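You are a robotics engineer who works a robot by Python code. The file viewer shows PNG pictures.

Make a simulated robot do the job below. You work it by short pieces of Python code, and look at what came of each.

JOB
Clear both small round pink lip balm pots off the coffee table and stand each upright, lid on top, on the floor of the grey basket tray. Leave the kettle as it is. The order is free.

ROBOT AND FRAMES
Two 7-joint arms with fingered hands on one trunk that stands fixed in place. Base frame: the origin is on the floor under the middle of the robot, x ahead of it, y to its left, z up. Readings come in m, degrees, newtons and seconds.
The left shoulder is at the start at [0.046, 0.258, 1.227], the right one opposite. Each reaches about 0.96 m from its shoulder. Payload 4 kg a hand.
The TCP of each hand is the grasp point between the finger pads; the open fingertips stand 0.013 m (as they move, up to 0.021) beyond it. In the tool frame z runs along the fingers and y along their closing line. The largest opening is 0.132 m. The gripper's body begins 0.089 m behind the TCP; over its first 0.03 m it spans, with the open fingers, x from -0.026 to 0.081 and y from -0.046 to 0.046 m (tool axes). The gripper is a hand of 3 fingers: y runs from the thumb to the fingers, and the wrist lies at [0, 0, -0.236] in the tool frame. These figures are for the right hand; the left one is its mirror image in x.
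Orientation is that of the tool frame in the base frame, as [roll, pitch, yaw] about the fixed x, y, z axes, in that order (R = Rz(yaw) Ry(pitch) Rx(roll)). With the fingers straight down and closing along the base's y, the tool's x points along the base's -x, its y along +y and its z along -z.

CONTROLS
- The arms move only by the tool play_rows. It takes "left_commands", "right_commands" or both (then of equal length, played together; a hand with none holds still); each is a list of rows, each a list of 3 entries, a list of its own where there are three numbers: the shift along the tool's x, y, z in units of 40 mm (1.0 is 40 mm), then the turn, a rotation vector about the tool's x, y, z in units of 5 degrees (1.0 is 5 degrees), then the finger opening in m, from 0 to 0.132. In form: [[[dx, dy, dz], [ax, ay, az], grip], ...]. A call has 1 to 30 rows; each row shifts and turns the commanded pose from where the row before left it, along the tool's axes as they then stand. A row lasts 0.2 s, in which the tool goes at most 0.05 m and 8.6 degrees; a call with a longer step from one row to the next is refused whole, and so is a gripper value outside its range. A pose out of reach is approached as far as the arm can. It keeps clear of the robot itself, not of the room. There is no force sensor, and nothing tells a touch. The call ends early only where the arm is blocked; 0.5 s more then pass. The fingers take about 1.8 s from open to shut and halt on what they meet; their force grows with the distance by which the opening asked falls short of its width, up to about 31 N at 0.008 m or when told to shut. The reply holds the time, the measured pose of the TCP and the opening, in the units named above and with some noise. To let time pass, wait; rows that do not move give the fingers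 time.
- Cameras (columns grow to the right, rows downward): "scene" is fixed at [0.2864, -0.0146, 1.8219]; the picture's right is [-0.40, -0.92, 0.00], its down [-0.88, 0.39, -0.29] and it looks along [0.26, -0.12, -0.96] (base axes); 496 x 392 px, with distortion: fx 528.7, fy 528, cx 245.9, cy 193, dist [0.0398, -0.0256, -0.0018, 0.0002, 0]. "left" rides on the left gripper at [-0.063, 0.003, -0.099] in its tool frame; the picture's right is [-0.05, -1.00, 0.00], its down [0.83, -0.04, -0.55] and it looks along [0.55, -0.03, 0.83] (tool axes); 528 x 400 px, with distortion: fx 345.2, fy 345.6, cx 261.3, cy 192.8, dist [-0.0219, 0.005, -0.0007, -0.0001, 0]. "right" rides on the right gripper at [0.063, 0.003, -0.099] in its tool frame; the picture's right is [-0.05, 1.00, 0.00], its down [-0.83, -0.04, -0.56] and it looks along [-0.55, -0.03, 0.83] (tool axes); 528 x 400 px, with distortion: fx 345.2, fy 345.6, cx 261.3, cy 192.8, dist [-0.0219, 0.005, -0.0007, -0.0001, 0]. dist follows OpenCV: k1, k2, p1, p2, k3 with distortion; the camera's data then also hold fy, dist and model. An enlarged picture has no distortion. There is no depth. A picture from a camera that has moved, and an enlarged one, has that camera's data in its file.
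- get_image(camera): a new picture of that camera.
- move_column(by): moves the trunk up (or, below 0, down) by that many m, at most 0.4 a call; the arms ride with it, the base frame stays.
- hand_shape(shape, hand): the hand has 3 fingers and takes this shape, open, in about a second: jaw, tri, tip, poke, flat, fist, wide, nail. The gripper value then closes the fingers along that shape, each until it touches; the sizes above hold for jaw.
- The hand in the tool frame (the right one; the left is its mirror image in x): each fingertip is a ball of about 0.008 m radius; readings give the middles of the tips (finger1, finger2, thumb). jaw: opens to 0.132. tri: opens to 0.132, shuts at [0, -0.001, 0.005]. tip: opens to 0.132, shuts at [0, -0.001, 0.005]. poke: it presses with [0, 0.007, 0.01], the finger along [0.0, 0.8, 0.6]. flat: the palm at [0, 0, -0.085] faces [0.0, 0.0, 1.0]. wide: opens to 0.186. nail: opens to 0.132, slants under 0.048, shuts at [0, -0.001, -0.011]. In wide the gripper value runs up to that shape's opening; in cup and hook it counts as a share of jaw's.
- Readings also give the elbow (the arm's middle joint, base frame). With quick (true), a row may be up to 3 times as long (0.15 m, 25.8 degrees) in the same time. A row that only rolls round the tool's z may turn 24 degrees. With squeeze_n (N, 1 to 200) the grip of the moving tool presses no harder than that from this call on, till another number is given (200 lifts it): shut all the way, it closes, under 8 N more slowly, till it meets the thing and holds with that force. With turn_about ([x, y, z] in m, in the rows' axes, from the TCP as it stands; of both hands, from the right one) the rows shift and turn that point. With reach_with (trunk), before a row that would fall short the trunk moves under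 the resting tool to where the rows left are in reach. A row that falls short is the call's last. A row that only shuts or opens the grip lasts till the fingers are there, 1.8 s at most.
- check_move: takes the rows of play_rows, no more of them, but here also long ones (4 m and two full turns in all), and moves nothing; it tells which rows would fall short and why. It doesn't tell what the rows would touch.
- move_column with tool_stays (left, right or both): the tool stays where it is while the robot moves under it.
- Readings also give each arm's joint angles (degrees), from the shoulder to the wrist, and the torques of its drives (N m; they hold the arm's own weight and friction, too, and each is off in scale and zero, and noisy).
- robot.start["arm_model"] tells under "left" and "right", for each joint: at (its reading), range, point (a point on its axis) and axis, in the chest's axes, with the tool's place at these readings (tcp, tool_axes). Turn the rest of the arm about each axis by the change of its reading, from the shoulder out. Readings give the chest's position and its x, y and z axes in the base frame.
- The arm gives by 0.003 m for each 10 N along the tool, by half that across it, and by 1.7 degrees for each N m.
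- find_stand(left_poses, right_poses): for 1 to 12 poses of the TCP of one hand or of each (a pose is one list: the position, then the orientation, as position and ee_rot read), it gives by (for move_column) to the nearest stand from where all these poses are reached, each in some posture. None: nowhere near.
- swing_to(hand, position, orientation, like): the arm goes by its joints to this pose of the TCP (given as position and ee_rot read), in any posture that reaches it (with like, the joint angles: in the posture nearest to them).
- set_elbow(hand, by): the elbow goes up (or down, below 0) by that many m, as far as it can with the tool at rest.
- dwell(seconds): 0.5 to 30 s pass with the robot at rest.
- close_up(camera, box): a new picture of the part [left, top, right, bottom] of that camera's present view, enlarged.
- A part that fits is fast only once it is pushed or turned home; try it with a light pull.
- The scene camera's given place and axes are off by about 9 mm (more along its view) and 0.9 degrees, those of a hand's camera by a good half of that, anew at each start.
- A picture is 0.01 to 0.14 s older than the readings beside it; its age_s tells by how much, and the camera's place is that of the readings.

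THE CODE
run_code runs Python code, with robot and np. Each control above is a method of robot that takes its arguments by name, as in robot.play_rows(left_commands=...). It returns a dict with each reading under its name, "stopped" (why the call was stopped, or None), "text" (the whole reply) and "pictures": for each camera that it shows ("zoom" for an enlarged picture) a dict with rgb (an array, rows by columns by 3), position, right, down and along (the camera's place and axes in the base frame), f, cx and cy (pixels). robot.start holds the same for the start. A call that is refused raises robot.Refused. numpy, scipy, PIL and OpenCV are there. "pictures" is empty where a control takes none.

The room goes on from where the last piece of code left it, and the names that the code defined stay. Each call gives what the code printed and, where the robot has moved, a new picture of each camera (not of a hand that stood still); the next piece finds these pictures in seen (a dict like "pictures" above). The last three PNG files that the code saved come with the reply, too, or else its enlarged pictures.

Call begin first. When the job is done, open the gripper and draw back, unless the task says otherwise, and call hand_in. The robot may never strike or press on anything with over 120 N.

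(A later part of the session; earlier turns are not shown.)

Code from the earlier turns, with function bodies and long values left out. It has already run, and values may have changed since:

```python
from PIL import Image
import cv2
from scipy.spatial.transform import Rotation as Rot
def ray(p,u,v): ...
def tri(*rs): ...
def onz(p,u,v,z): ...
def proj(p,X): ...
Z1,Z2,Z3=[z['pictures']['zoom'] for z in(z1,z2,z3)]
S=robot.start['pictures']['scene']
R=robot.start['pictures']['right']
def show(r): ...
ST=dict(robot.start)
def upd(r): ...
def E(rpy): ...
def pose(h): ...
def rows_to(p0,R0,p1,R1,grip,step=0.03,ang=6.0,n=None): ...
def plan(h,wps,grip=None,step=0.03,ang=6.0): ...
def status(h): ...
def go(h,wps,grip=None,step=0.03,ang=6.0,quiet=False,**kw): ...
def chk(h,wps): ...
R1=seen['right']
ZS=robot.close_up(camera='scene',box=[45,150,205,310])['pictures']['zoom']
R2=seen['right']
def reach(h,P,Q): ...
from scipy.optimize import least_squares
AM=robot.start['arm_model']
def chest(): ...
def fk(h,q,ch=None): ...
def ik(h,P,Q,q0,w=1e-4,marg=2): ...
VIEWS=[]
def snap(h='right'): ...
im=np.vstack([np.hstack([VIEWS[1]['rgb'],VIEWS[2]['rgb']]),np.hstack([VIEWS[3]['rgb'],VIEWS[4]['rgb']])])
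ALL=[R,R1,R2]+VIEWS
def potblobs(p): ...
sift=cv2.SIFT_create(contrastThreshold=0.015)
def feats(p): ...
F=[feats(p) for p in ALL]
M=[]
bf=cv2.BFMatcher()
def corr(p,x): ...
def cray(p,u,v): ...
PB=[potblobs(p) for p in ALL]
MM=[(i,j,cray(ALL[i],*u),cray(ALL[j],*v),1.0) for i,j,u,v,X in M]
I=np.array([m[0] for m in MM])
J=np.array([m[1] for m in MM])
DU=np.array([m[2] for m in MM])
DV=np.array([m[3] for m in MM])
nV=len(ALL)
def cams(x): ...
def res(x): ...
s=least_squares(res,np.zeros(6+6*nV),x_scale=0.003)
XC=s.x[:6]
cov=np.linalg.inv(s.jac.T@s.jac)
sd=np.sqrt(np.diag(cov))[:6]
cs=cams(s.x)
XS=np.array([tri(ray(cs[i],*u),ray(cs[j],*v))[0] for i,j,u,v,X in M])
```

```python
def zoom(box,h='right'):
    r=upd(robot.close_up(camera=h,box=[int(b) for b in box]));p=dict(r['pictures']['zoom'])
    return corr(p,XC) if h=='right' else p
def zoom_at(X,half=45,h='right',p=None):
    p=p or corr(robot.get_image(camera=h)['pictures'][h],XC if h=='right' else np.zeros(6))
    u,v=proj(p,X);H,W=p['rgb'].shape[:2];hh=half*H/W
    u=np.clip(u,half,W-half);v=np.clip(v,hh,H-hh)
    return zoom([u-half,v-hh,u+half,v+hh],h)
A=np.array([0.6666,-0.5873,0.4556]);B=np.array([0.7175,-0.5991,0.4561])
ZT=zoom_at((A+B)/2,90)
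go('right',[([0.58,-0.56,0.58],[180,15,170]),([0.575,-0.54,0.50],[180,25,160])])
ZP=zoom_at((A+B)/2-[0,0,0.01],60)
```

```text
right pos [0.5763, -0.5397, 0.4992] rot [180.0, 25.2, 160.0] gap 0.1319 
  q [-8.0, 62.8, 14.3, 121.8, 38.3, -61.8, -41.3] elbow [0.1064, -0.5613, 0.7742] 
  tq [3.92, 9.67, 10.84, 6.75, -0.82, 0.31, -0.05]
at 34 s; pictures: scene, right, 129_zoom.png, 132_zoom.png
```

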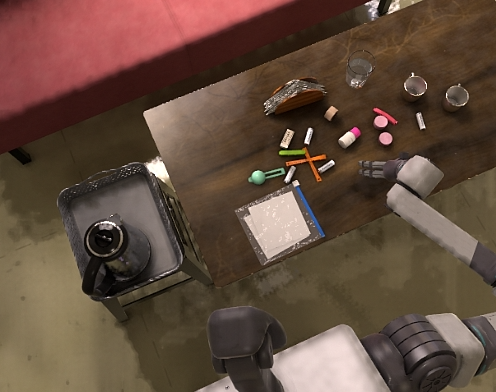

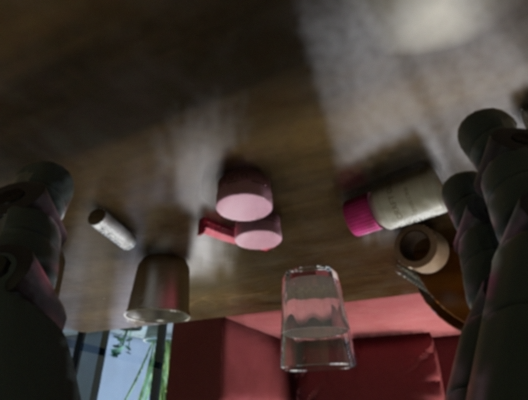

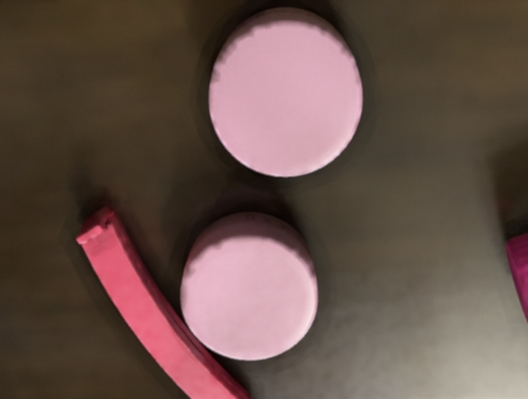

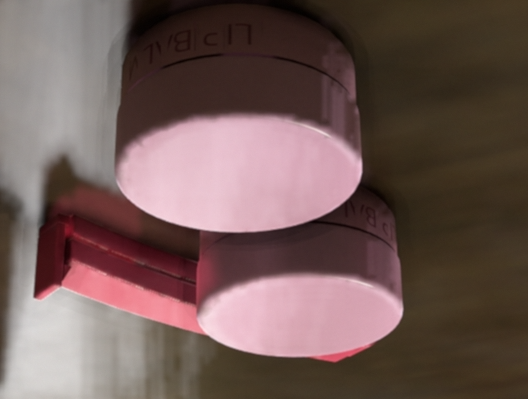

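```python
zt=0.4558
print('A top near/far',onz(ZP,238,113,zt),onz(ZP,238,232,zt),'L/R',onz(ZP,115,175,zt),onz(ZP,363,170,zt))
nr=onz(ZP,238,113,zt)
for name,(u,v) in (('bottom',(238,3)),('seam',(238,55))):
    o,d=ray(ZP,u,v);t=np.linalg.norm(nr[:2]-o[:2])/np.linalg.norm(d[:2]);print(name,o+t*d)
print('ZT A',[onz(ZT,*uv,zt) for uv in [(209,98),(363,98),(286,177)]])
print('ZT B',[onz(ZT,*uv,zt) for uv in [(181,298),(317,298),(249,360)]])
V=cs[7]
print('clip end1',tri(ray(ZT,78,240),ray(ZP,35,297)),tri(ray(ZT,113,222),ray(ZP,62,283)))
for z in (0.44,0.445):
    print(z,[onz(V,*uv,z) for uv in [(196,124),(207,117),(221,146),(235,166),(255,184),(250,190),(226,170),(208,145)]])
print('bottle cap',onz(V,345,128,0.445),onz(V,351,156,0.445),'battery',onz(V,118,62,0.44),onz(V,120,127,0.44))
print('mug rim',tri(ray(cs[7],103,224),ray(cs[4],115,232),ray(cs[5],179,313)))
print('glass rim',tri(ray(cs[7],263,353),ray(cs[4],238,320),ray(cs[5],338,355),ray(cs[6],156,335)))
```

```text
A top near/far [ 0.6497 -0.5786  0.4558] [ 0.6826 -0.594   0.4558] L/R [ 0.6581 -0.6026  0.4558] [ 0.672  -0.5687  0.4558]
bottom [ 0.6496322  -0.57874419  0.43719583]
seam [ 0.64965487 -0.578696    0.44619451]
ZT A [array([ 0.6662, -0.605 ,  0.4558]), array([ 0.6679, -0.5686,  0.4558]), array([ 0.6861, -0.5875,  0.4558])]
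ZT B [array([ 0.7176, -0.6166,  0.4558]), array([ 0.7192, -0.5806,  0.4558]), array([ 0.7371, -0.5997,  0.4558])]
clip end1 (array([ 0.7024, -0.6433,  0.4495]), [0.0005, 0.0005]) (array([ 0.697 , -0.6336,  0.4509]), [0.0011, 0.0011])
0.44 [array([ 0.7053, -0.6448,  0.44  ]), array([ 0.6999, -0.6352,  0.44  ]), array([ 0.7254, -0.627 ,  0.44  ]), array([ 0.7446, -0.6171,  0.44  ]), array([ 0.7635, -0.601 ,  0.44  ]), array([ 0.7696, -0.6059,  0.44  ]), array([ 0.7482, -0.6252,  0.44  ]), array([ 0.724 , -0.6376,  0.44  ])]
0.445 [array([ 0.7033, -0.6437,  0.445 ]), array([ 0.698 , -0.6343,  0.445 ]), array([ 0.723 , -0.6262,  0.445 ]), array([ 0.7419, -0.6165,  0.445 ]), array([ 0.7604, -0.6007,  0.445 ]), array([ 0.7664, -0.6055,  0.445 ]), array([ 0.7454, -0.6245,  0.445 ]), array([ 0.7217, -0.6366,  0.445 ])]
bottle cap [ 0.7119 -0.5271  0.445 ] [ 0.7368 -0.5201  0.445 ] battery [ 0.6552 -0.6944  0.44  ] [ 0.7049 -0.7065  0.44  ]
mug rim (array([ 0.7612, -0.718 ,  0.495 ]), [0.0022, 0.0019, 0.0006])
glass rim (array([ 0.8742, -0.5991,  0.5316]), [0.0004, 0.0003, 0.0003, 0.0004])
at 34 s; pictures: none, as the robot has not moved
```

```python
A=np.array([0.6668,-0.5868,0.4558]);B=np.array([0.718,-0.599,0.4558])
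wps=[([0.58,-0.52,0.60],[180,20,170]),([0.62,-0.30,0.62],[180,15,-160]),([0.64,-0.12,0.64],[180,10,-130])]
r=chk('right',wps)
if 'every row' in r['text']:
    go('right',wps);robot.dwell(seconds=0.5);K1=corr(snap(),XC)
```

```text
10 every row is in reach
right fingertips at the last pose, as now bent (base frame): [[0.576, -0.082, 0.634], [0.591, -0.063, 0.639], [0.698, -0.168, 0.638]]
right pos [0.6388, -0.1215, 0.6427] rot [180.0, 10.1, -129.9] gap 0.1319 
  q [-32.0, 138.9, 55.5, 124.2, 93.6, -56.9, -62.6] elbow [0.4296, -0.4587, 1.0195] 
  tq [13.63, 0.64, 11.43, -1.38, -0.59, 0.17, -0.09]
at 39 s; pictures: scene, right
```

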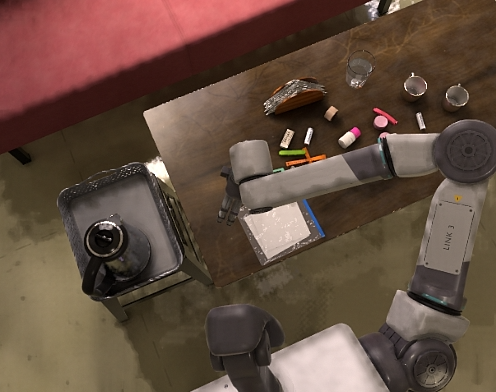

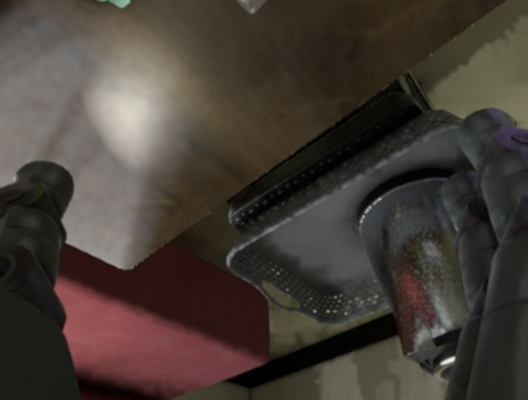

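```python
def manifold(P,Q,n=25,seed=0):
    rg=np.array(AM['right']['range']);rs=np.random.RandomState(seed);out=[]
    for i in range(n):
        q0=rs.uniform(rg[:,0],rg[:,1]);q0[5]=-abs(q0[5]);q0[4]*=0.6;q0[6]=-70
        q,e,a=ik('right',np.array(P),Q,q0,marg=1)
        if e<0.001 and a<0.3: out.append((fk('right',q)[2][3].round(2),q.round(0)))
    out.sort(key=lambda t:t[0][2])
    for o in out: print('  ',*o)
print('here');manifold(ST['right_position'],ST['right_ee_rot'],16)
print('basket');manifold([0.78,0.13,0.425],[180,20,-125],16)
```

```text
here
   [ 0.39 -0.4   0.68] [  68.   28.  -41.  122.   53. -114.  -78.]
   [ 0.39 -0.4   0.68] [  68.   28.  -41.  122.   53. -114.  -78.]
   [ 0.39 -0.4   0.68] [  68.   28.  -41.  122.   53. -114.  -78.]
   [ 0.39 -0.4   0.69] [  70.   30.  -42.  122.   54. -112.  -77.]
   [ 0.39 -0.42  0.7 ] [  73.   33.  -46.  123.   57. -110.  -75.]
   [ 0.41 -0.46  0.76] [ 84.  41. -58. 123.  66. -99. -70.]
   [ 0.41 -0.47  0.78] [ 89.  43. -63. 124.  69. -96. -69.]
   [ 0.43 -0.43  1.06] [-25. 146.  41. 104. -65.  48.  90.]
   [ 0.43 -0.43  1.07] [-22. 146.  44. 124. 101. -46. -64.]
basket
   [ 0.4  -0.11  0.69] [  71.  -22.  -33.   44.   13.  -70. -108.]
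   [ 0.4  -0.11  0.69] [  71.  -22.  -33.   44.   13.  -70. -108.]
   [ 0.41 -0.13  0.69] [  73.  -17.  -43.   46.   22.  -69. -103.]
   [ 0.4  -0.12  0.69] [  72.  -21.  -35.   44.   14.  -70. -107.]
   [ 0.4  -0.11  0.69] [  71.  -22.  -33.   44.   13.  -70. -108.]
   [ 0.42 -0.14  0.69] [  75.  -15.  -49.   47.   27.  -68. -101.]
   [ 0.4  -0.11  0.69] [  71.  -22.  -33.   44.   13.  -70. -108.]
   [ 0.4  -0.11  0.69] [  71.  -22.  -33.   44.   13.  -70. -108.]
   [ 0.42 -0.15  0.7 ] [ 76. -13. -53.  48.  31. -67. -98.]
   [ 0.44 -0.17  0.71] [ 80.  -9. -64.  50.  41. -65. -94.]
   [ 0.45 -0.18  0.71] [ 83.  -7. -71.  51.  47. -63. -91.]
   [ 0.45 -0.18  0.71] [ 82.  -8. -69.  51.  45. -63. -91.]
   [ 0.44 -0.18  0.71] [ 82.  -8. -67.  51.  44. -64. -92.]
   [ 0.44 -0.18  0.71] [ 81.  -9. -66.  50.  42. -64. -93.]
   [ 0.49 -0.18  0.8 ] [ 104.   -8. -116.   30.  -70.   44.   70.]
at 39 s; pictures: none, as the robot has not moved
```

```python
go('right',[([0.63,-0.40,0.62],[180,20,-170])])
r=upd(robot.set_elbow(hand='right',by=-0.3));status('right');print(r['text'][:200])
```

```text
right pos [0.6309, -0.4005, 0.6177] rot [180.0, 19.9, -170.1] gap 0.1319 
  q [-20.0, 91.8, 36.5, 131.1, 69.0, -62.0, -52.4] elbow [0.214, -0.5956, 0.9085] 
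  tq [8.14, 7.25, 12.17, 2.82, -0.66, 0.19, -0.02]
right pos [0.631, -0.4004, 0.6179] rot [180.0, 19.9, -170.1] gap 0.1319 
  q [-20.0, 91.9, 36.5, 131.1, 69.0, -62.0, -52.5] elbow [0.214, -0.5956, 0.9085] 
  tq [7.86, 7.11, 11.89, 2.5, -0.76, 0.23, -0.01]
clock: 43.2
left_position: [0.3828, 0.5583, 0.6223]
left_ee_rot: [179.6, -10.4, -0.3]
left_finger_gap: 0.1321
left_shape: jaw
left_fingertips: [[-0.0119, 0.0739, 0.0051], [0.0121, 0.0738, 0.0045], [0.
at 43 s; pictures: scene, right
```

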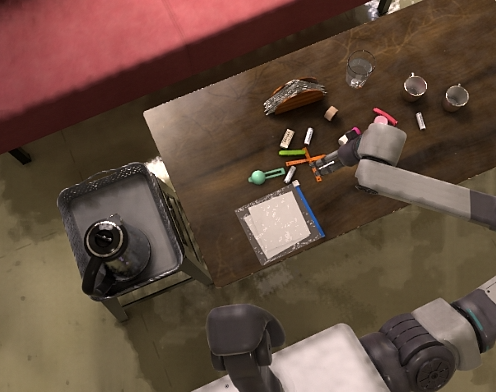

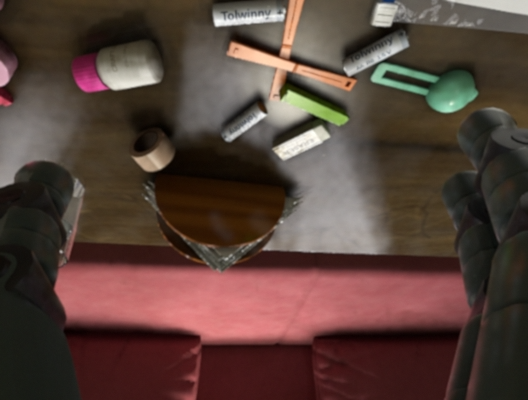

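```python
print(r['text'][-400:])
manifold(ST['right_position'],ST['right_ee_rot'],14)
print('over pots');manifold([0.667,-0.587,0.55],[180,20,170],12)
```

```text
right_joint angles: [-20.0, 91.9, 36.5, 131.1, 69.0, -62.0, -52.5]
right_joint torques: [7.86, 7.11, 11.89, 2.5, -0.76, 0.23, -0.01]
right_elbow: [0.214, -0.5956, 0.9085]
right hand out of reach, approached as far as the arm can: row 1
trunk travel left (down, up): [-0.003, 0.459]
chest position: [0.1468, -0.0003, 0.9276]
chest axes: [[0.8571, 0.0, -0.5151], [0.0, 1.0, 0.0], [0.5151, 0.0, 0.8571]]
   [ 0.25 -0.38  0.6 ] [  39.   21.    7.  126.   28. -114.  -90.]
   [ 0.25 -0.38  0.6 ] [  39.   21.    7.  126.   28. -114.  -90.]
   [ 0.25 -0.38  0.6 ] [  39.   21.    7.  126.   28. -114.  -90.]
   [ 0.22 -0.48  0.66] [  33.   42.    2.  129.   45. -102.  -75.]
   [ 0.21 -0.59  0.82] [ 29.  76.  -7. 130.  63. -75. -58.]
   [ 0.21 -0.59  0.86] [ 31.  82. -12. 131.  66. -70. -56.]
   [ 0.22 -0.59  0.9 ] [ 72.  88. -54. 131.  68. -64. -53.]
   [ 0.23 -0.59  0.94] [  8.  97.   6. 131.  71. -57. -51.]
   [ 0.27 -0.55  1.06] [ 11. 121.  -7. 131.  77. -35. -43.]
   [ 0.44 -0.16  1.11] [163. -19. 146. 131. 105.  43. -27.]
over pots
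   [ 0.38 -0.29  0.63] [  63.    2.   39.   93.   -9. -101. -121.]
   [ 0.26 -0.44  0.63] [ 40.  32.  15. 100.  30. -96. -88.]
   [ 0.41 -0.26  0.66] [  70.   -3.   47.   91.  -18.  -99. -129.]
   [ 0.43 -0.24  0.68] [  75.   -6.   52.   90.  -25.  -97. -134.]
   [ 0.22 -0.5   0.68] [ 34.  46.   9. 102.  43. -88. -78.]
   [ 0.21 -0.55  0.74] [ 29.  60.   2. 103.  53. -78. -69.]
   [ 0.2  -0.57  0.77] [ 28.  66.  -2. 104.  58. -72. -66.]
   [ 0.22 -0.59  0.88] [ 65.  87. -54. 105.  71. -54. -56.]
   [ 0.22 -0.59  0.89] [ 93.  88. -84. 105.  71. -53. -56.]
   [ 0.46 -0.37  1.07] [155.  16. 146. 105.  91.  26. -16.]
   [ 0.38 -0.48  1.08] [-12. 141. -26. 101.  36.  10.  18.]
at 43 s; pictures: none, as the robot has not moved
```

```python
def sim(q1,q0=None):
    q0=np.array(ST['right_joint angles'] if q0 is None else q0);mz=9
    for t in np.linspace(0,1,9):
        P,Q,pts=fk('right',q0+(np.array(q1)-q0)*t);print(round(t,2),P.round(3),Q.as_euler('xyz',degrees=True).round(0),pts[3].round(2));mz=min(mz,P[2])
    return mz
Pt=[0.64,-0.40,0.62];Qt=[180,20,-170]
q1,e,a=ik('right',np.array(Pt),Qt,np.array([33,42,2,129,45,-102,-75.]));print(q1)
if sim(q1)>0.58:
    r=upd(robot.swing_to(hand='right',position=Pt,orientation=Qt,like=q1.round(1).tolist()));status('right')
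```

```text
[  35.18672471   42.04707608    1.15208762  127.1241281    45.23262659
 -101.87255916  -74.84251701]
0.0 [ 0.631 -0.399  0.621] [-180.   20. -170.] [ 0.22 -0.59  0.91]
0.12 [ 0.625 -0.438  0.628] [-177.   21. -172.] [ 0.19 -0.6   0.88]
0.25 [ 0.618 -0.466  0.63 ] [-176.   21. -174.] [ 0.17 -0.59  0.85]
0.38 [ 0.611 -0.482  0.627] [-175.   21. -175.] [ 0.16 -0.58  0.82]
0.5 [ 0.608 -0.487  0.622] [-176.   20. -176.] [ 0.16 -0.57  0.78]
0.62 [ 0.609 -0.479  0.616] [-177.   20. -176.] [ 0.16 -0.56  0.75]
0.75 [ 0.615 -0.462  0.612] [-178.   20. -175.] [ 0.18 -0.54  0.71]
0.88 [ 0.626 -0.435  0.613] [-179.   20. -173.] [ 0.2  -0.51  0.68]
1.0 [ 0.64 -0.4   0.62] [-180.   20. -170.] [ 0.23 -0.48  0.66]
right pos [0.6397, -0.4003, 0.6199] rot [179.9, 19.9, -170.1] gap 0.1319 
  q [35.1, 43.0, 0.7, 127.3, 45.8, -101.3, -74.0] elbow [0.2289, -0.4903, 0.667] 
  tq [8.97, 8.94, 8.0, 8.18, -0.54, 0.19, -0.02]
at 46 s; pictures: scene, right
```

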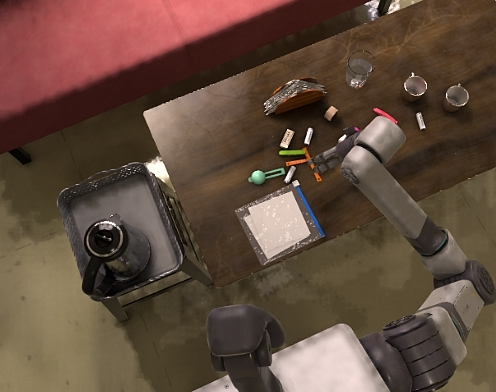

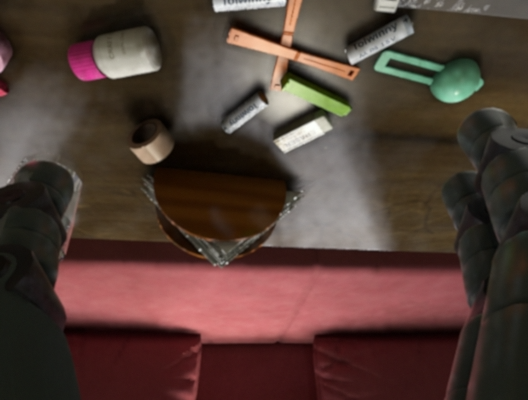

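```python
wps=[([0.72,-0.22,0.61],[180,20,-150]),([0.76,-0.06,0.60],[180,15,-120])]
r=chk('right',wps)
chk('right',wps+[([0.78,0.12,0.56],[180,20,-120]),([0.78,0.13,0.425],[180,20,-120])])
if 'every row' in r['text']:
    go('right',wps[:1]);go('right',wps[1:]);robot.dwell(seconds=0.5);K2=corr(snap(),XC)
```

```text
7 every row is in reach
right fingertips at the last pose, as now bent (base frame): [[0.691, -0.032, 0.592], [0.702, -0.012, 0.598], [0.825, -0.096, 0.596]]
14 every row is in reach
right fingertips at the last pose, as now bent (base frame): [[0.711, 0.159, 0.416], [0.722, 0.178, 0.424], [0.845, 0.094, 0.421]]
right pos [0.7194, -0.2198, 0.6091] rot [-179.7, 20.0, -150.0] gap 0.1319 
  q [59.7, 31.3, -28.7, 115.1, 41.9, -100.5, -78.5] elbow [0.345, -0.423, 0.6594] 
  tq [12.51, 3.14, 8.65, 8.64, -0.57, 0.29, -0.04]
right pos [0.7596, -0.0587, 0.6009] rot [179.9, 15.1, -119.8] gap 0.1319 
  q [77.7, 14.9, -44.8, 93.0, 47.6, -100.2, -99.2] elbow [0.4365, -0.3234, 0.6982] 
  tq [16.13, -1.98, 8.58, 9.65, -0.65, 0.25, 0.0]
at 51 s; pictures: scene, right
```

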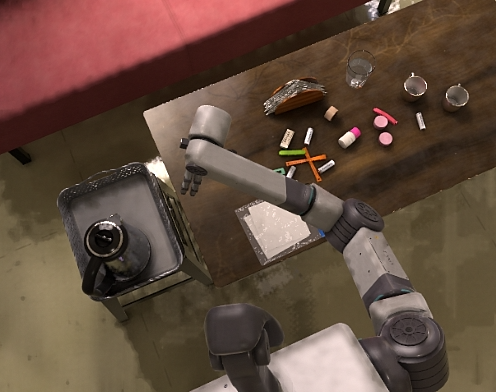

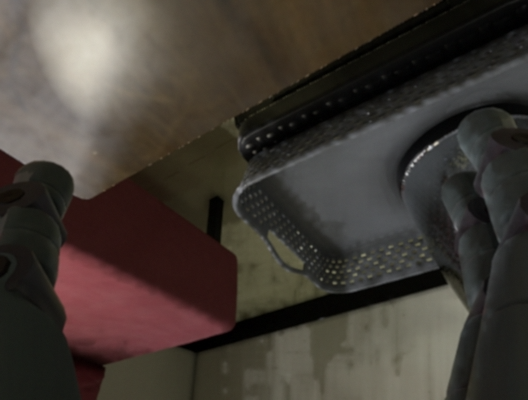

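```python
wps=[([0.76,-0.02,0.66],[180,8,-95])]
r=chk('right',wps)
if 'every row' in r['text']:
    go('right',wps);robot.dwell(seconds=0.5);K3=corr(snap(),XC)
    wps=[([0.76,0.07,0.68],[180,5,-100])]
    r=chk('right',wps)
    if 'every row' in r['text']:
        go('right',wps);robot.dwell(seconds=0.5);K4=corr(snap(),XC)
def big(p,name,gam=0.65,s=2):
    a=(255*(p['rgb']/255.)**gam).astype(np.uint8);Image.fromarray(cv2.resize(a,None,fx=s,fy=s,interpolation=cv2.INTER_CUBIC)).save(name)
big(K2,'k2.png');big(K3,'k3.png')
if 'K4' in globals(): big(K4,'k4.png')
```

```text
3 every row is in reach
right fingertips at the last pose, as now bent (base frame): [[0.686, -0.026, 0.654], [0.688, -0.002, 0.657], [0.835, -0.027, 0.657]]
right pos [0.7616, -0.021, 0.6599] rot [179.9, 7.8, -94.9] gap 0.1319 
  q [93.5, 10.9, -54.1, 83.3, 60.9, -106.3, -117.1] elbow [0.4871, -0.2957, 0.7709] 
  tq [17.6, -2.56, 10.18, 8.18, -0.52, 0.05, -0.04]
2 every row is in reach
right fingertips at the last pose, as now bent (base frame): [[0.684, 0.072, 0.675], [0.689, 0.095, 0.677], [0.833, 0.057, 0.677]]
right pos [0.7595, 0.0694, 0.6788] rot [-179.7, 5.1, -100.1] gap 0.1319 
  q [101.1, -1.2, -60.5, 71.2, 61.3, -104.6, -107.6] elbow [0.4995, -0.2242, 0.8118] 
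  tq [18.29, -3.33, 10.14, 7.45, -0.65, 0.15, -0.03]
at 54 s; pictures: scene, right, k2.png, k3.png, k4.png
```

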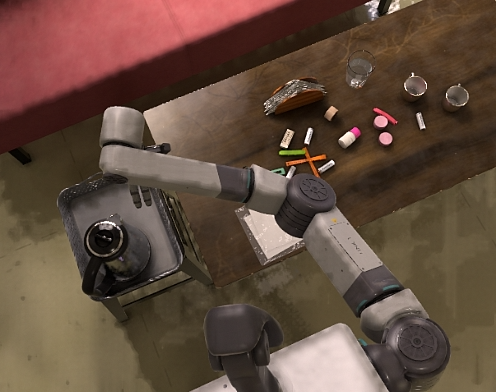

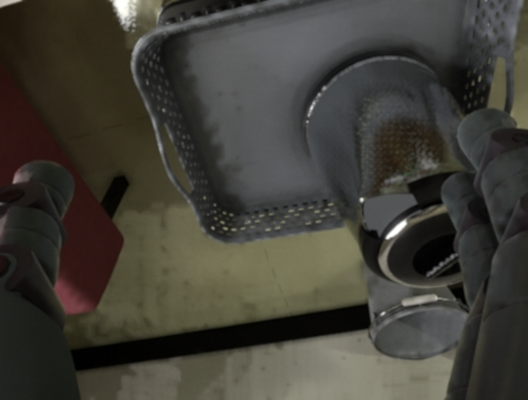

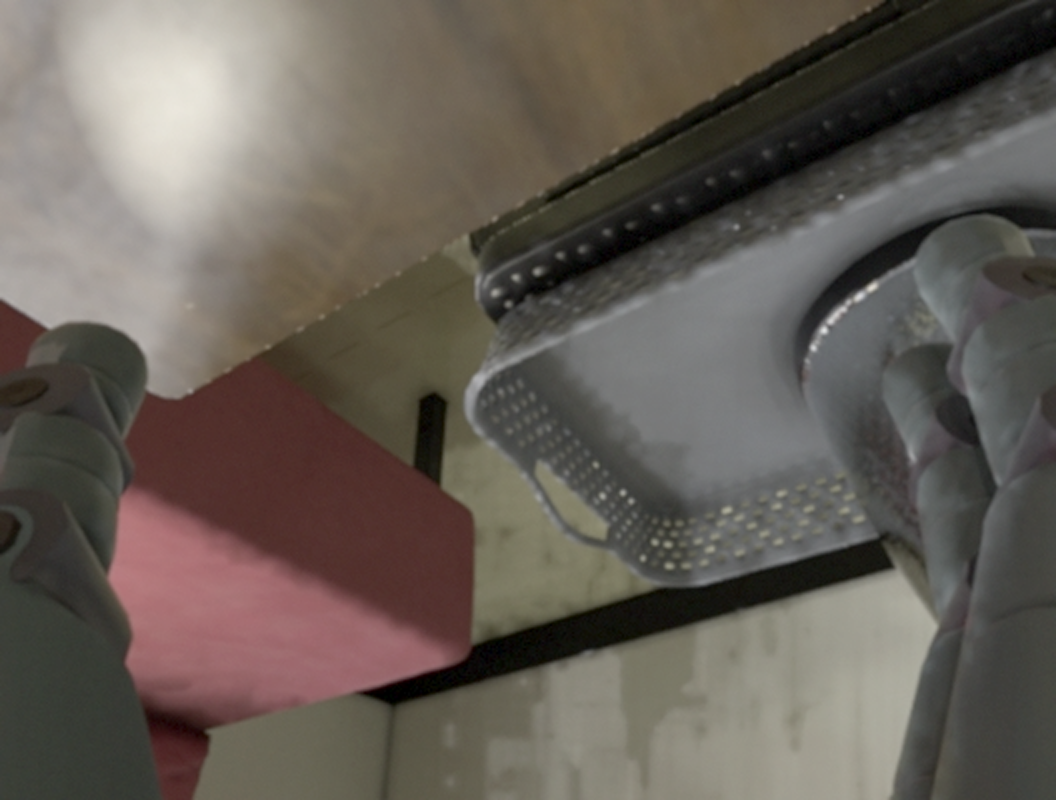

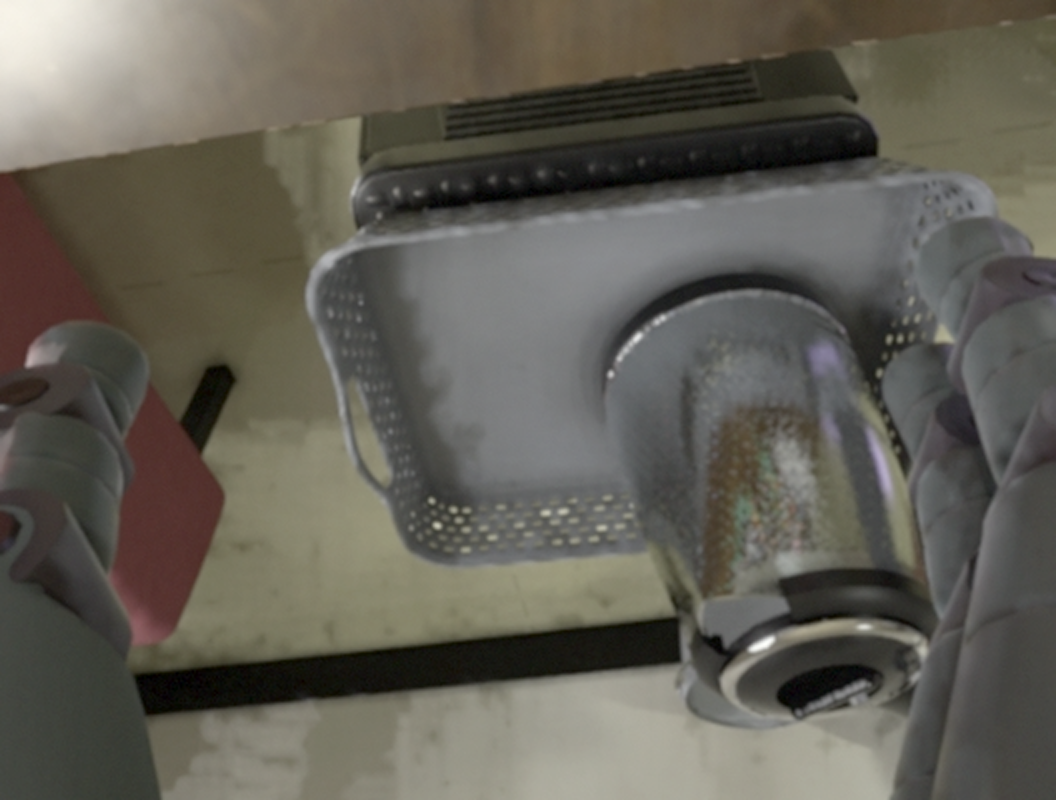

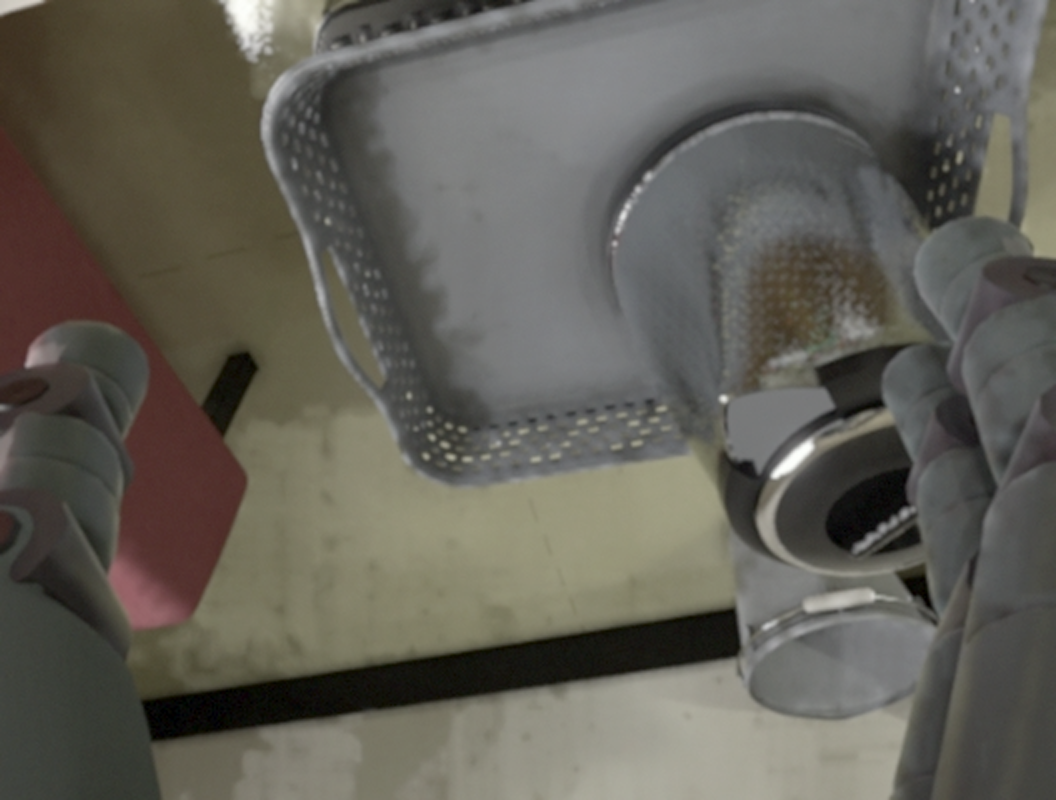

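```python
def r2(p,u,v): return ray(p,(u+.5)/2-.5,(v+.5)/2-.5)
print('hole end1',tri(r2(K2,540,460),r2(K3,350,378),r2(K4,327,248)))
print('hole end2',tri(r2(K2,605,540),r2(K3,388,487),r2(K4,380,385)))
print('spout',tri(r2(K3,703,600),r2(K4,724,400)))
print('logo end',tri(r2(K3,797,714),r2(K4,856,549)))
print('floor corner far-left',tri(r2(K2,682,505),r2(K3,450,488),r2(K4,462,420)))
print('table corner',tri(r2(K2,180,398),ray(K1,130,269)))
def pz(r,z): o,d=r;return o+d*(z-o[2])/d[2]
def circfit(obs,z0):
    def f(x): return np.array([np.linalg.norm(pz(r,x[3])[:2]-x[:2])-x[2] for r in obs])
    s=least_squares(f,[0.65,0.18,0.075,z0]);return s.x.round(4),np.abs(s.fun).max().round(4)
ring=[r2(K4,*uv) for uv in [(614,245),(632,197),(670,156),(720,124),(775,114),(825,121),(865,143)]]+[r2(K3,*uv) for uv in [(610,375),(630,342),(670,312),(720,294),(770,293),(815,308),(843,332)]]+[r2(K2,*uv) for uv in [(806,370),(820,330),(860,293),(905,267)]]
print('ring',circfit(ring,0.43))
foot=[r2(K3,*uv) for uv in [(622,330),(660,297),(700,280),(745,273),(790,281)]]+[r2(K2,*uv) for uv in [(800,330),(820,295),(860,260),(905,234),(960,214),(1010,206)]]
print('foot',circfit(foot,0.41))
top=[r2(K3,*uv) for uv in [(727,680),(745,652),(790,632),(850,626),(900,633),(922,655)]]+[r2(K4,*uv) for uv in [(765,515),(785,468),(830,432),(880,416),(785,550),(840,572),(890,570)]]
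print('top ring',circfit(top,0.61))
# rim of the table side
for z in (0.455,0.46,0.465,0.47,0.475):
    print(z,[pz(r,z)[:2].round(3).tolist() for r in (r2(K3,400,242),r2(K3,800,190),r2(K4,380,53),r2(K4,560,10),r2(K2,560,335),r2(K2,900,180))], 'far',[pz(r,z)[:2].round(3).tolist() for r in (r2(K3,322,330),r2(K4,285,190),r2(K2,495,440),r2(K3,400,530),r2(K4,400,440))])
```

```text
hole end1 (array([0.8768, 0.1428, 0.4574]), [0.0014, 0.0016, 0.0008])
hole end2 (array([0.8765, 0.2231, 0.4696]), [0.0009, 0.0006, 0.0004])
spout (array([0.7127, 0.157 , 0.603 ]), [0.0004, 0.0004])
logo end (array([0.6761, 0.2123, 0.6267]), [0.0006, 0.0006])
floor corner far-left (array([0.8564, 0.3108, 0.4051]), [0.0048, 0.005, 0.002])
table corner (array([1.0266, 0.0135, 0.433 ]), [0.0008, 0.0008])
ring (array([0.6634, 0.2047, 0.074 , 0.4363]), np.float64(0.0019))
foot (array([0.6612, 0.2113, 0.0766, 0.4132]), np.float64(0.0006))
top ring (array([0.6632, 0.2055, 0.0403, 0.6135]), np.float64(0.0025))
0.455 [[0.83, 0.066], [0.643, 0.065], [0.82, 0.062], [0.741, 0.062], [0.818, 0.066], [0.671, 0.066]] far [[0.884, 0.112], [0.886, 0.109], [0.887, 0.116], [0.886, 0.286], [0.886, 0.278]]
0.46 [[0.829, 0.064], [0.644, 0.063], [0.819, 0.061], [0.742, 0.061], [0.816, 0.062], [0.672, 0.062]] far [[0.882, 0.108], [0.883, 0.108], [0.884, 0.11], [0.884, 0.279], [0.883, 0.274]]
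0.465 [[0.828, 0.061], [0.646, 0.06], [0.817, 0.06], [0.742, 0.061], [0.814, 0.058], [0.673, 0.058]] far [[0.88, 0.105], [0.881, 0.106], [0.88, 0.105], [0.882, 0.273], [0.881, 0.27]]
0.47 [[0.826, 0.058], [0.648, 0.057], [0.816, 0.059], [0.742, 0.06], [0.811, 0.053], [0.674, 0.053]] far [[0.877, 0.101], [0.879, 0.104], [0.876, 0.099], [0.88, 0.267], [0.879, 0.266]]
0.475 [[0.825, 0.056], [0.65, 0.054], [0.815, 0.058], [0.742, 0.059], [0.809, 0.049], [0.675, 0.049]] far [[0.875, 0.098], [0.877, 0.103], [0.872, 0.094], [0.877, 0.26], [0.877, 0.261]]
at 54 s; pictures: none, as the robot has not moved
```

```python
SC=seen['scene']
# register the scene camera on points measured with the hand camera
pts3=[A,B,[0.7127,0.157,0.603],[1.0266,0.0135,0.433],[0.6632,0.2055,0.6135]]
obs=[(Z1,(269,265)),(Z1,(251,199)),(ZS,(231,154)),(S,(143,110)),(ZS,(197,215))]
def f(x): return np.r_[np.concatenate([(proj(corr(p,x),X)-uv)*528/p['f']/0.7 for X,(p,uv) in zip(pts3,obs)]),x[:3]/np.radians(0.6),x[3:]/0.007]
s=least_squares(f,np.zeros(6),x_scale=0.005);XSC=s.x;print(np.degrees(XSC[:3]),XSC[3:],s.fun.round(1))
ZW=corr(robot.close_up(camera='scene',box=[70,90,270,248])['pictures']['zoom'],XSC)
P,Q,pts=fk('right',ST['right_joint angles'])
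def axis6(q):
    q=np.array(q,float);q2=q.copy();q2[5]+=1
    a=(fk('right',q2)[1]*fk('right',q)[1].inv()).as_rotvec();return a/np.linalg.norm(a)
a6=axis6(ST['right_joint angles']);print(a6,pts[5])
im=ZW['rgb'].copy()
for k in range(-5,6):
    cv2.circle(im,tuple(proj(ZW,pts[5]+a6*0.02*k).round().astype(int)),2,(255,0,0) if k>0 else ((0,255,0) if k<0 else (255,255,0)),-1)
for t in np.linspace(0,1,11):
    cv2.circle(im,tuple(proj(ZW,pts[4]*(1-t)+pts[5]*t).round().astype(int)),2,(0,200,255),-1)
Image.fromarray(cv2.resize(im,None,fx=2,fy=2)).save('w.png')
SZ=corr(ZS,XSC)
for z in (0.40,0.405,0.41,0.415): print(z,onz(SZ,291,62,z),onz(SZ,120,128,z),pz(r2(K4,462,420),z).round(4),pz(r2(K3,450,488),z).round(4))
```

```text
[-0.19407432 -0.40895355 -0.30694597] [-0.01046525 -0.01020981 -0.01509629] [ 1.  -0.3  1.1 -0.3 -1.  -1.3 -1.2  3.  -0.2 -0.9 -0.3 -0.7 -0.5 -1.5
 -1.5 -2.2]
[ 0.88534654 -0.46445169 -0.02112189] [0.75482212 0.05245087 0.91677881]
0.4 [0.8559 0.0804 0.4   ] [0.859  0.2917 0.4   ] [0.8597 0.317  0.4   ] [0.8598 0.3102 0.4   ]
0.405 [0.8539 0.0801 0.405 ] [0.8571 0.2907 0.405 ] [0.8582 0.3128 0.405 ] [0.8583 0.3044 0.405 ]
0.41 [0.852  0.0798 0.41  ] [0.8551 0.2896 0.41  ] [0.8566 0.3086 0.41  ] [0.8567 0.2987 0.41  ]
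0.415 [0.85   0.0795 0.415 ] [0.8532 0.2886 0.415 ] [0.8551 0.3044 0.415 ] [0.8552 0.2929 0.415 ]
at 54 s; pictures: w.png
```

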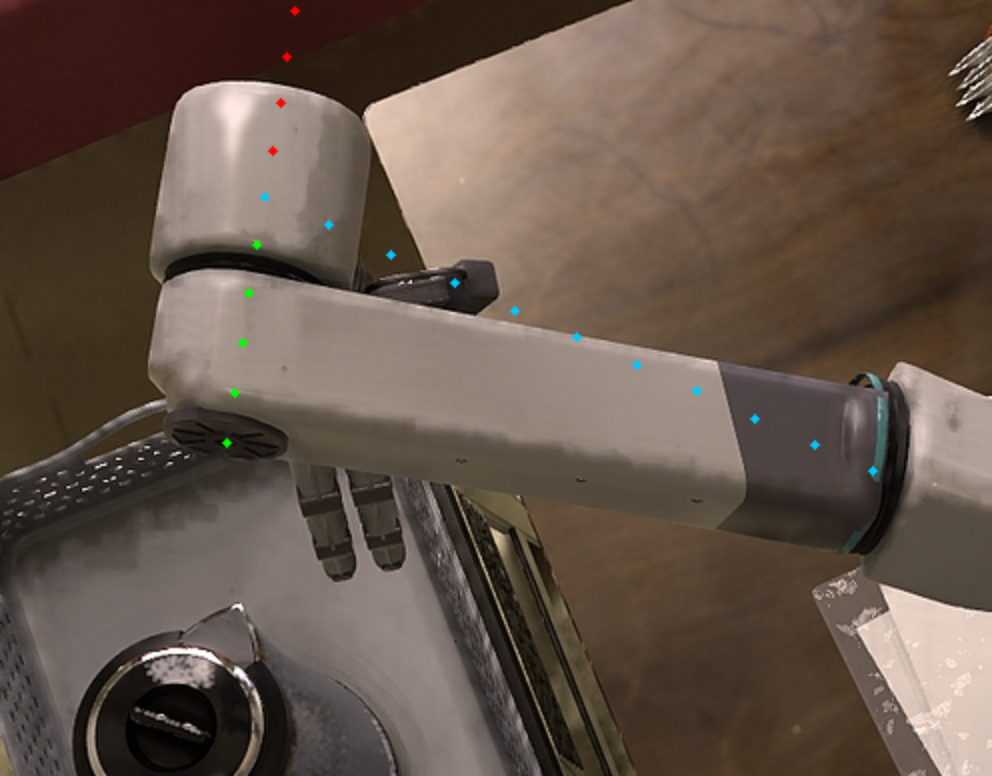

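```python
KC=np.array([0.663,0.205]);th=np.linspace(0,2*np.pi,48,endpoint=False)
KP=[np.c_[KC[0]+r*np.cos(th),KC[1]+r*np.sin(th),np.full(48,z)] for z,r in [(z,np.interp(z,[0.41,0.44,0.60],[0.076,0.075,0.053])) for z in np.arange(0.41,0.605,0.015)]+[(0.615,0.043),(0.63,0.02)]]
KP=np.vstack(KP+[np.array([[0.713,0.157,0.603],[0.708,0.162,0.59],[0.712,0.172,0.603],[0.698,0.158,0.603]])])
RIM=np.vstack([np.c_[np.linspace(0.55,0.86,63),np.full(63,0.064),np.full(63,0.465)],np.c_[np.full(47,0.876),np.linspace(0.08,0.31,47),np.full(47,0.47)],[[0.87,0.07,0.465]]])
def dseg(Ps,a,b):
    t=np.clip((Ps-a)@(b-a)/((b-a)@(b-a)),0,1);return np.linalg.norm(Ps-a-t[:,None]*(b-a),axis=1).min()
def clear(q,gap=0.055):
    P,Q,pts=fk('right',q);a6=axis6(q);T=lambda v:P+Q.apply(v)
    caps={'fore':(pts[5]-0.065*a6,pts[4],0.045),'wrist':(pts[5]-0.075*a6,pts[5]+0.02*a6,0.045),'hand':(pts[5],T([0,0,-0.12]),0.052),
          'cam':(T([0.03,0,-0.11]),T([0.075,0,-0.11]),0.022)}
    for nm,x,sg in(('f1',0.013,1),('f2',-0.013,1),('th',0,-1)):
        caps[nm]=(T([x,sg*(gap/2+0.008),0.005]),T([x,sg*(gap/2+0.025),-0.04]),0.011)
        caps[nm+'b']=(T([x,sg*(gap/2+0.025),-0.04]),T([x,sg*0.038,-0.09]),0.014)
    out=[]
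    for Ps in(KP,RIM):
        d={k:dseg(Ps,a,b)-r for k,(a,b,r) in caps.items()};k=min(d,key=d.get);out.append((k,round(float(d[k]),3)))
    return out
for P in ([0.81,0.115,0.427],[0.75,0.112,0.427],[0.795,0.165,0.427]):
  for pit,yaw in ((15,-120),(20,-120),(20,-100),(25,-120),(25,-100),(25,-85),(30,-100)):
    q,e,a=ik('right',np.array(P),[180,pit,yaw],np.array([80,-9,-64,50,41,-65,-100.]))
    print(P,pit,yaw,q.round(0),round(e,4),clear(q))
```

```text
[0.81, 0.115, 0.427] 15 -120 [  91.  -19.  -66.   24.   53.  -63. -109.] 0.0 [('wrist', 0.027), ('thb', 0.002)]
[0.81, 0.115, 0.427] 20 -120 [  85.  -12.  -62.   40.   47.  -63. -106.] 0.0 [('wrist', 0.035), ('thb', -0.001)]
[0.81, 0.115, 0.427] 20 -100 [  98.  -18.  -88.   20.   88.  -58. -136.] 0.0013 [('f2b', 0.04), ('thb', 0.005)]
[0.81, 0.115, 0.427] 25 -120 [  81.   -8.  -60.   48.   45.  -60. -105.] 0.0 [('f2b', 0.035), ('thb', -0.005)]
[0.81, 0.115, 0.427] 25 -100 [  88.  -14.  -58.   30.   60.  -62. -137.] 0.0 [('f2b', 0.043), ('thb', 0.005)]
[0.81, 0.115, 0.427] 25 -85 [  97.  -16.  -80.   20.   90.  -61. -157.] 0.0112 [('f2', 0.045), ('f1b', -0.003)]
[0.81, 0.115, 0.427] 30 -100 [  85.  -10.  -56.   37.   60.  -60. -138.] 0.0 [('f2b', 0.044), ('thb', 0.004)]
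[0.75, 0.112, 0.427] 15 -120 [ 78.  -5. -64.  59.  40. -74. -96.] 0.0 [('f2b', -0.006), ('thb', -0.001)]
[0.75, 0.112, 0.427] 20 -120 [ 75.  -2. -63.  65.  39. -70. -95.] 0.0 [('f2b', -0.005), ('thb', -0.004)]
[0.75, 0.112, 0.427] 20 -100 [  79.   -3.  -63.   59.   50.  -71. -119.] 0.0 [('f2', 0.005), ('thb', 0.01)]
[0.75, 0.112, 0.427] 25 -120 [ 72.   1. -62.  69.  38. -66. -96.] 0.0 [('f2b', -0.004), ('thb', -0.007)]
[0.75, 0.112, 0.427] 25 -100 [  77.   -0.  -61.   63.   52.  -67. -121.] 0.0 [('f2', 0.005), ('thb', 0.006)]
[0.75, 0.112, 0.427] 25 -85 [  83.   -2.  -66.   55.   65.  -68. -139.] 0.0 [('f2', 0.01), ('f1b', -0.003)]
[0.75, 0.112, 0.427] 30 -100 [  75.    2.  -60.   65.   54.  -64. -123.] 0.0 [('f2', 0.005), ('thb', 0.002)]
[0.795, 0.165, 0.427] 15 -120 [  98.  -21.  -99.   26.   83.  -55. -100.] 0.0066 [('f1b', -0.004), ('cam', 0.029)]
[0.795, 0.165, 0.427] 20 -120 [  88.  -20.  -66.   29.   50.  -59. -105.] 0.0 [('f1b', -0.002), ('cam', 0.018)]
[0.795, 0.165, 0.427] 20 -100 [  98.  -21.  -93.   22.   89.  -55. -130.] 0.0077 [('f2b', -0.002), ('cam', 0.021)]
[0.795, 0.165, 0.427] 25 -120 [  83.  -14.  -63.   41.   45.  -58. -103.] 0.0 [('f1b', -0.004), ('cam', 0.008)]
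[0.795, 0.165, 0.427] 25 -100 [  96.  -21.  -87.   20.   89.  -53. -135.] 0.0018 [('f2b', 0.002), ('cam', 0.011)]
[0.795, 0.165, 0.427] 25 -85 [  97.  -20.  -83.   20.   90.  -58. -152.] 0.0161 [('f2b', 0.002), ('cam', 0.019)]
[0.795, 0.165, 0.427] 30 -100 [  87.  -17.  -58.   29.   61.  -57. -137.] 0.0 [('f2b', 0.004), ('cam', 0.004)]
at 54 s; pictures: none, as the robot has not moved
```

```python
go('right',[([0.76,-0.06,0.62],[180,15,-120]),([0.72,-0.22,0.61],[180,20,-150])],grip=0.048)
robot.dwell(seconds=0.6);FP=corr(snap(),XC);print(ST['right_fingertips'],ST['right_finger_gap'])
P,Q=pose('right');T=lambda v:P+Q.apply(v)
a=(255*(FP['rgb']/255.)**0.55).astype(np.uint8);a=cv2.resize(a,None,fx=2,fy=2,interpolation=cv2.INTER_CUBIC)
for z in np.arange(0.01,-0.075,-0.01):
    for y in np.arange(-0.06,0.061,0.01):
        x=0.012 if y>0 else 0
        uv=proj(FP,T([x,y,z]))*2+0.5
        if np.abs(uv).max()<2000: cv2.circle(a,tuple(uv.round().astype(int)),3,(255,0,0) if abs(abs(y)-0.05)<1e-3 else ((255,255,0) if abs(z)<1e-3 else (0,255,255)),-1)
Image.fromarray(a).save('f.png')
```

```text
right pos [0.7192, -0.2192, 0.6116] rot [179.6, 20.1, -150.2] gap 0.0479 
  q [66.6, 42.4, -39.2, 116.2, 51.6, -92.1, -71.0] elbow [0.3498, -0.4705, 0.7102] 
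  tq [12.92, 3.42, 10.29, 7.56, -0.75, 0.19, -0.06]
[[0.0122, 0.0306, 0.0046], [-0.012, 0.0307, 0.0055], [0.0006, -0.0335, 0.0041]] 0.0479
at 57 s; pictures: scene, right, f.png
```

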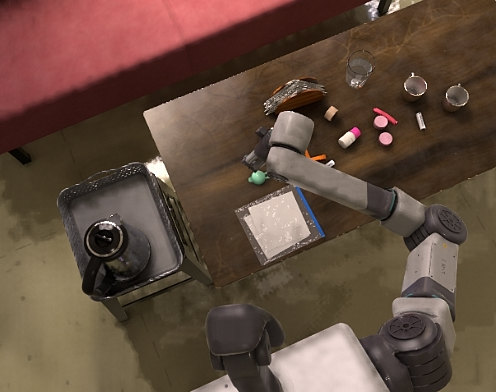

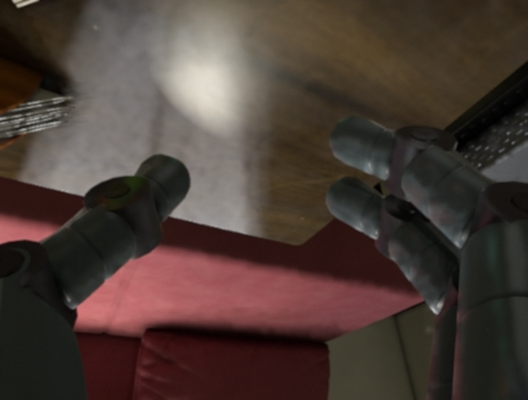

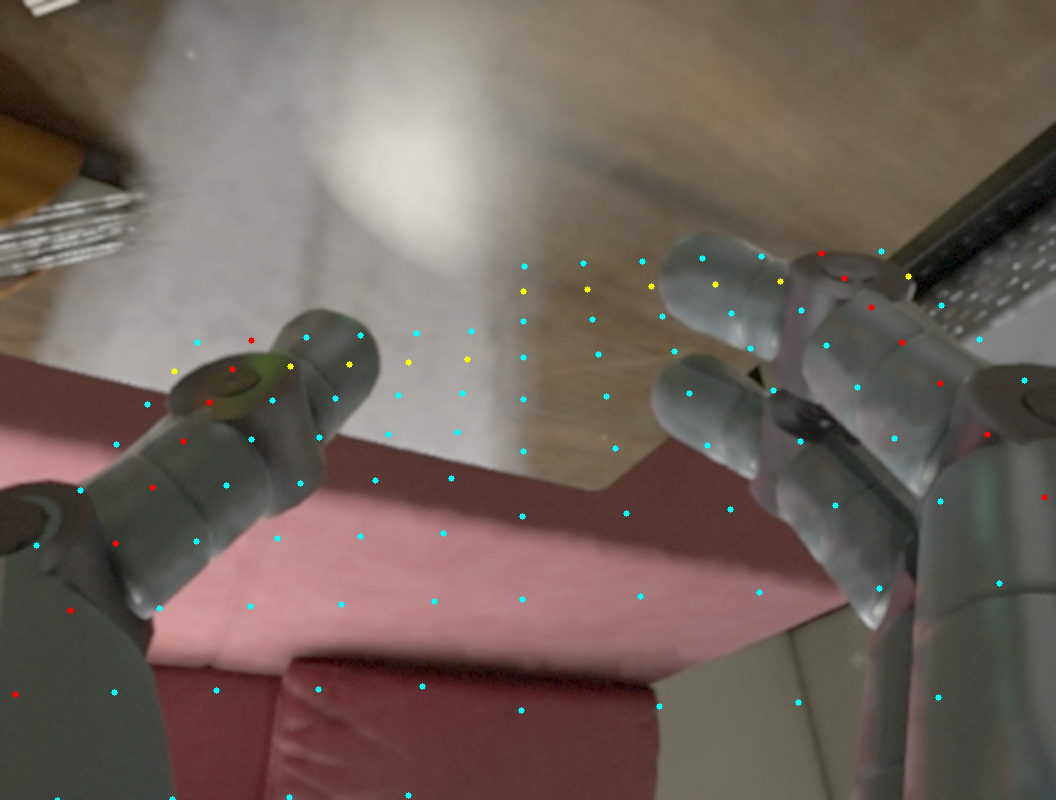

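```python
a=np.hstack([cv2.resize((255*(p['rgb']/255.)**0.65).astype(np.uint8),None,fx=1.5,fy=1.5) for p in(K3,K4)])
for k,p in enumerate((K3,K4)):
    for Ps,c in((KP[::2],(255,0,0)),(RIM,(0,255,0))):
        for X in Ps:
            uv=proj(p,X)*1.5+0.25
            if 0<uv[0]<792 and 0<uv[1]<600: cv2.circle(a,(int(uv[0])+792*k,int(uv[1])),1,c,-1)
Image.fromarray(a).save('m.png')
SH=fk('right',ST['right_joint angles'])[2][1]
def handclear(P,Q,gap=0.044):
    T=lambda v:P+Q.apply(v)
    caps={'hand':(T([0,0,-0.236]),T([0,0,-0.12]),0.05),'cam':(T([0.03,0,-0.11]),T([0.068,0,-0.11]),0.02)}
    for nm,x,sg in(('f1',0.012,1),('f2',-0.012,1),('th',0,-1)):
        g=gap/2+0.008
        caps[nm]=(T([x,sg*g,0.005]),T([x,sg*(g+0.025),-0.043]),0.011)
        caps[nm+'b']=(T([x,sg*(g+0.025),-0.043]),T([x,sg*0.033,-0.09]),0.012)
    d={}
    for n,Ps in(('K',KP),('R',RIM)):
        for k,(a,b,r) in caps.items(): d[n+k]=dseg(Ps,a,b)-r
    k=min(d,key=d.get);return d[k],k,np.linalg.norm(T([0,0,-0.236])-SH)
for pit in (15,20):
  print('pitch',pit)
  for y in (0.10,0.11,0.12,0.13,0.14,0.15,0.16,0.17,0.18):
    row=[]
    for x in (0.755,0.77,0.785,0.80,0.815,0.83):
        best=(-1,0)
        for yaw in range(-160,-75,10):
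            c,k,d=handclear(np.array([x,y,0.427]),E([180,pit,yaw]))
            if d<0.733 and c>best[0]: best=(c,yaw)
        row.append('%4d(%4d)'%(best[0]*1000 if best[0]>-1 else -99,best[1]))
    print(y,' '.join(row))
```

```text
pitch 15
0.1    4(-100)    4(-100)    4(-100)    4(-100)    3(-160)    3(-160)
0.11   10( -90)   13(-100)   13(-100)   11(-100)    1(-110)   -4(-160)
0.12   11( -80)   16( -90)   20( -90)   15(-110)    6(-120)  -99(   0)
0.13    4( -80)   13( -80)   17( -90)   17(-120)   10(-130)  -99(   0)
0.14   -3( -80)    6( -80)    4(-100)   14(-110)   15(-140)  -99(   0)
0.15   -8( -90)   -6( -90)    0(-100)    8(-120)  -99(   0)  -99(   0)
0.16   -7( -90)   -8( -90)   -6(-110)    4(-140)  -99(   0)  -99(   0)
0.17   -9( -90)   -8(-110)   -9(-120)  -99(   0)  -99(   0)  -99(   0)
0.18   -8( -90)  -10(-110)   -9(-130)  -99(   0)  -99(   0)  -99(   0)
pitch 20
0.1    0(-140)    5(-160)    5(-160)    5(-160)    5(-160)    5(-160)
0.11    9(-100)    9(-100)    9(-100)    9(-100)    0(-110)   -3(-160)
0.12    8( -90)   15( -90)   19(-100)   12(-100)    3(-120)   -3(-130)
0.13    4( -80)   14( -80)   20( -90)   17(-110)    8(-120)    2(-140)
0.14   -2( -80)    7( -80)   12( -90)   14(-110)   16(-130)   10(-140)
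0.15   -8( -90)   -3( -90)    0(-100)   10(-110)   17(-140)   19(-150)
0.16   -7( -80)   -8(-100)   -5(-100)    6(-110)   15(-140)  -99(   0)
0.17   -8( -80)   -7(-110)   -8(-130)    0(-120)    9(-140)  -99(   0)
0.18   -8(-100)   -8(-100)   -9(-120)   -2(-120)  -99(   0)  -99(   0)
at 57 s; pictures: m.png
```

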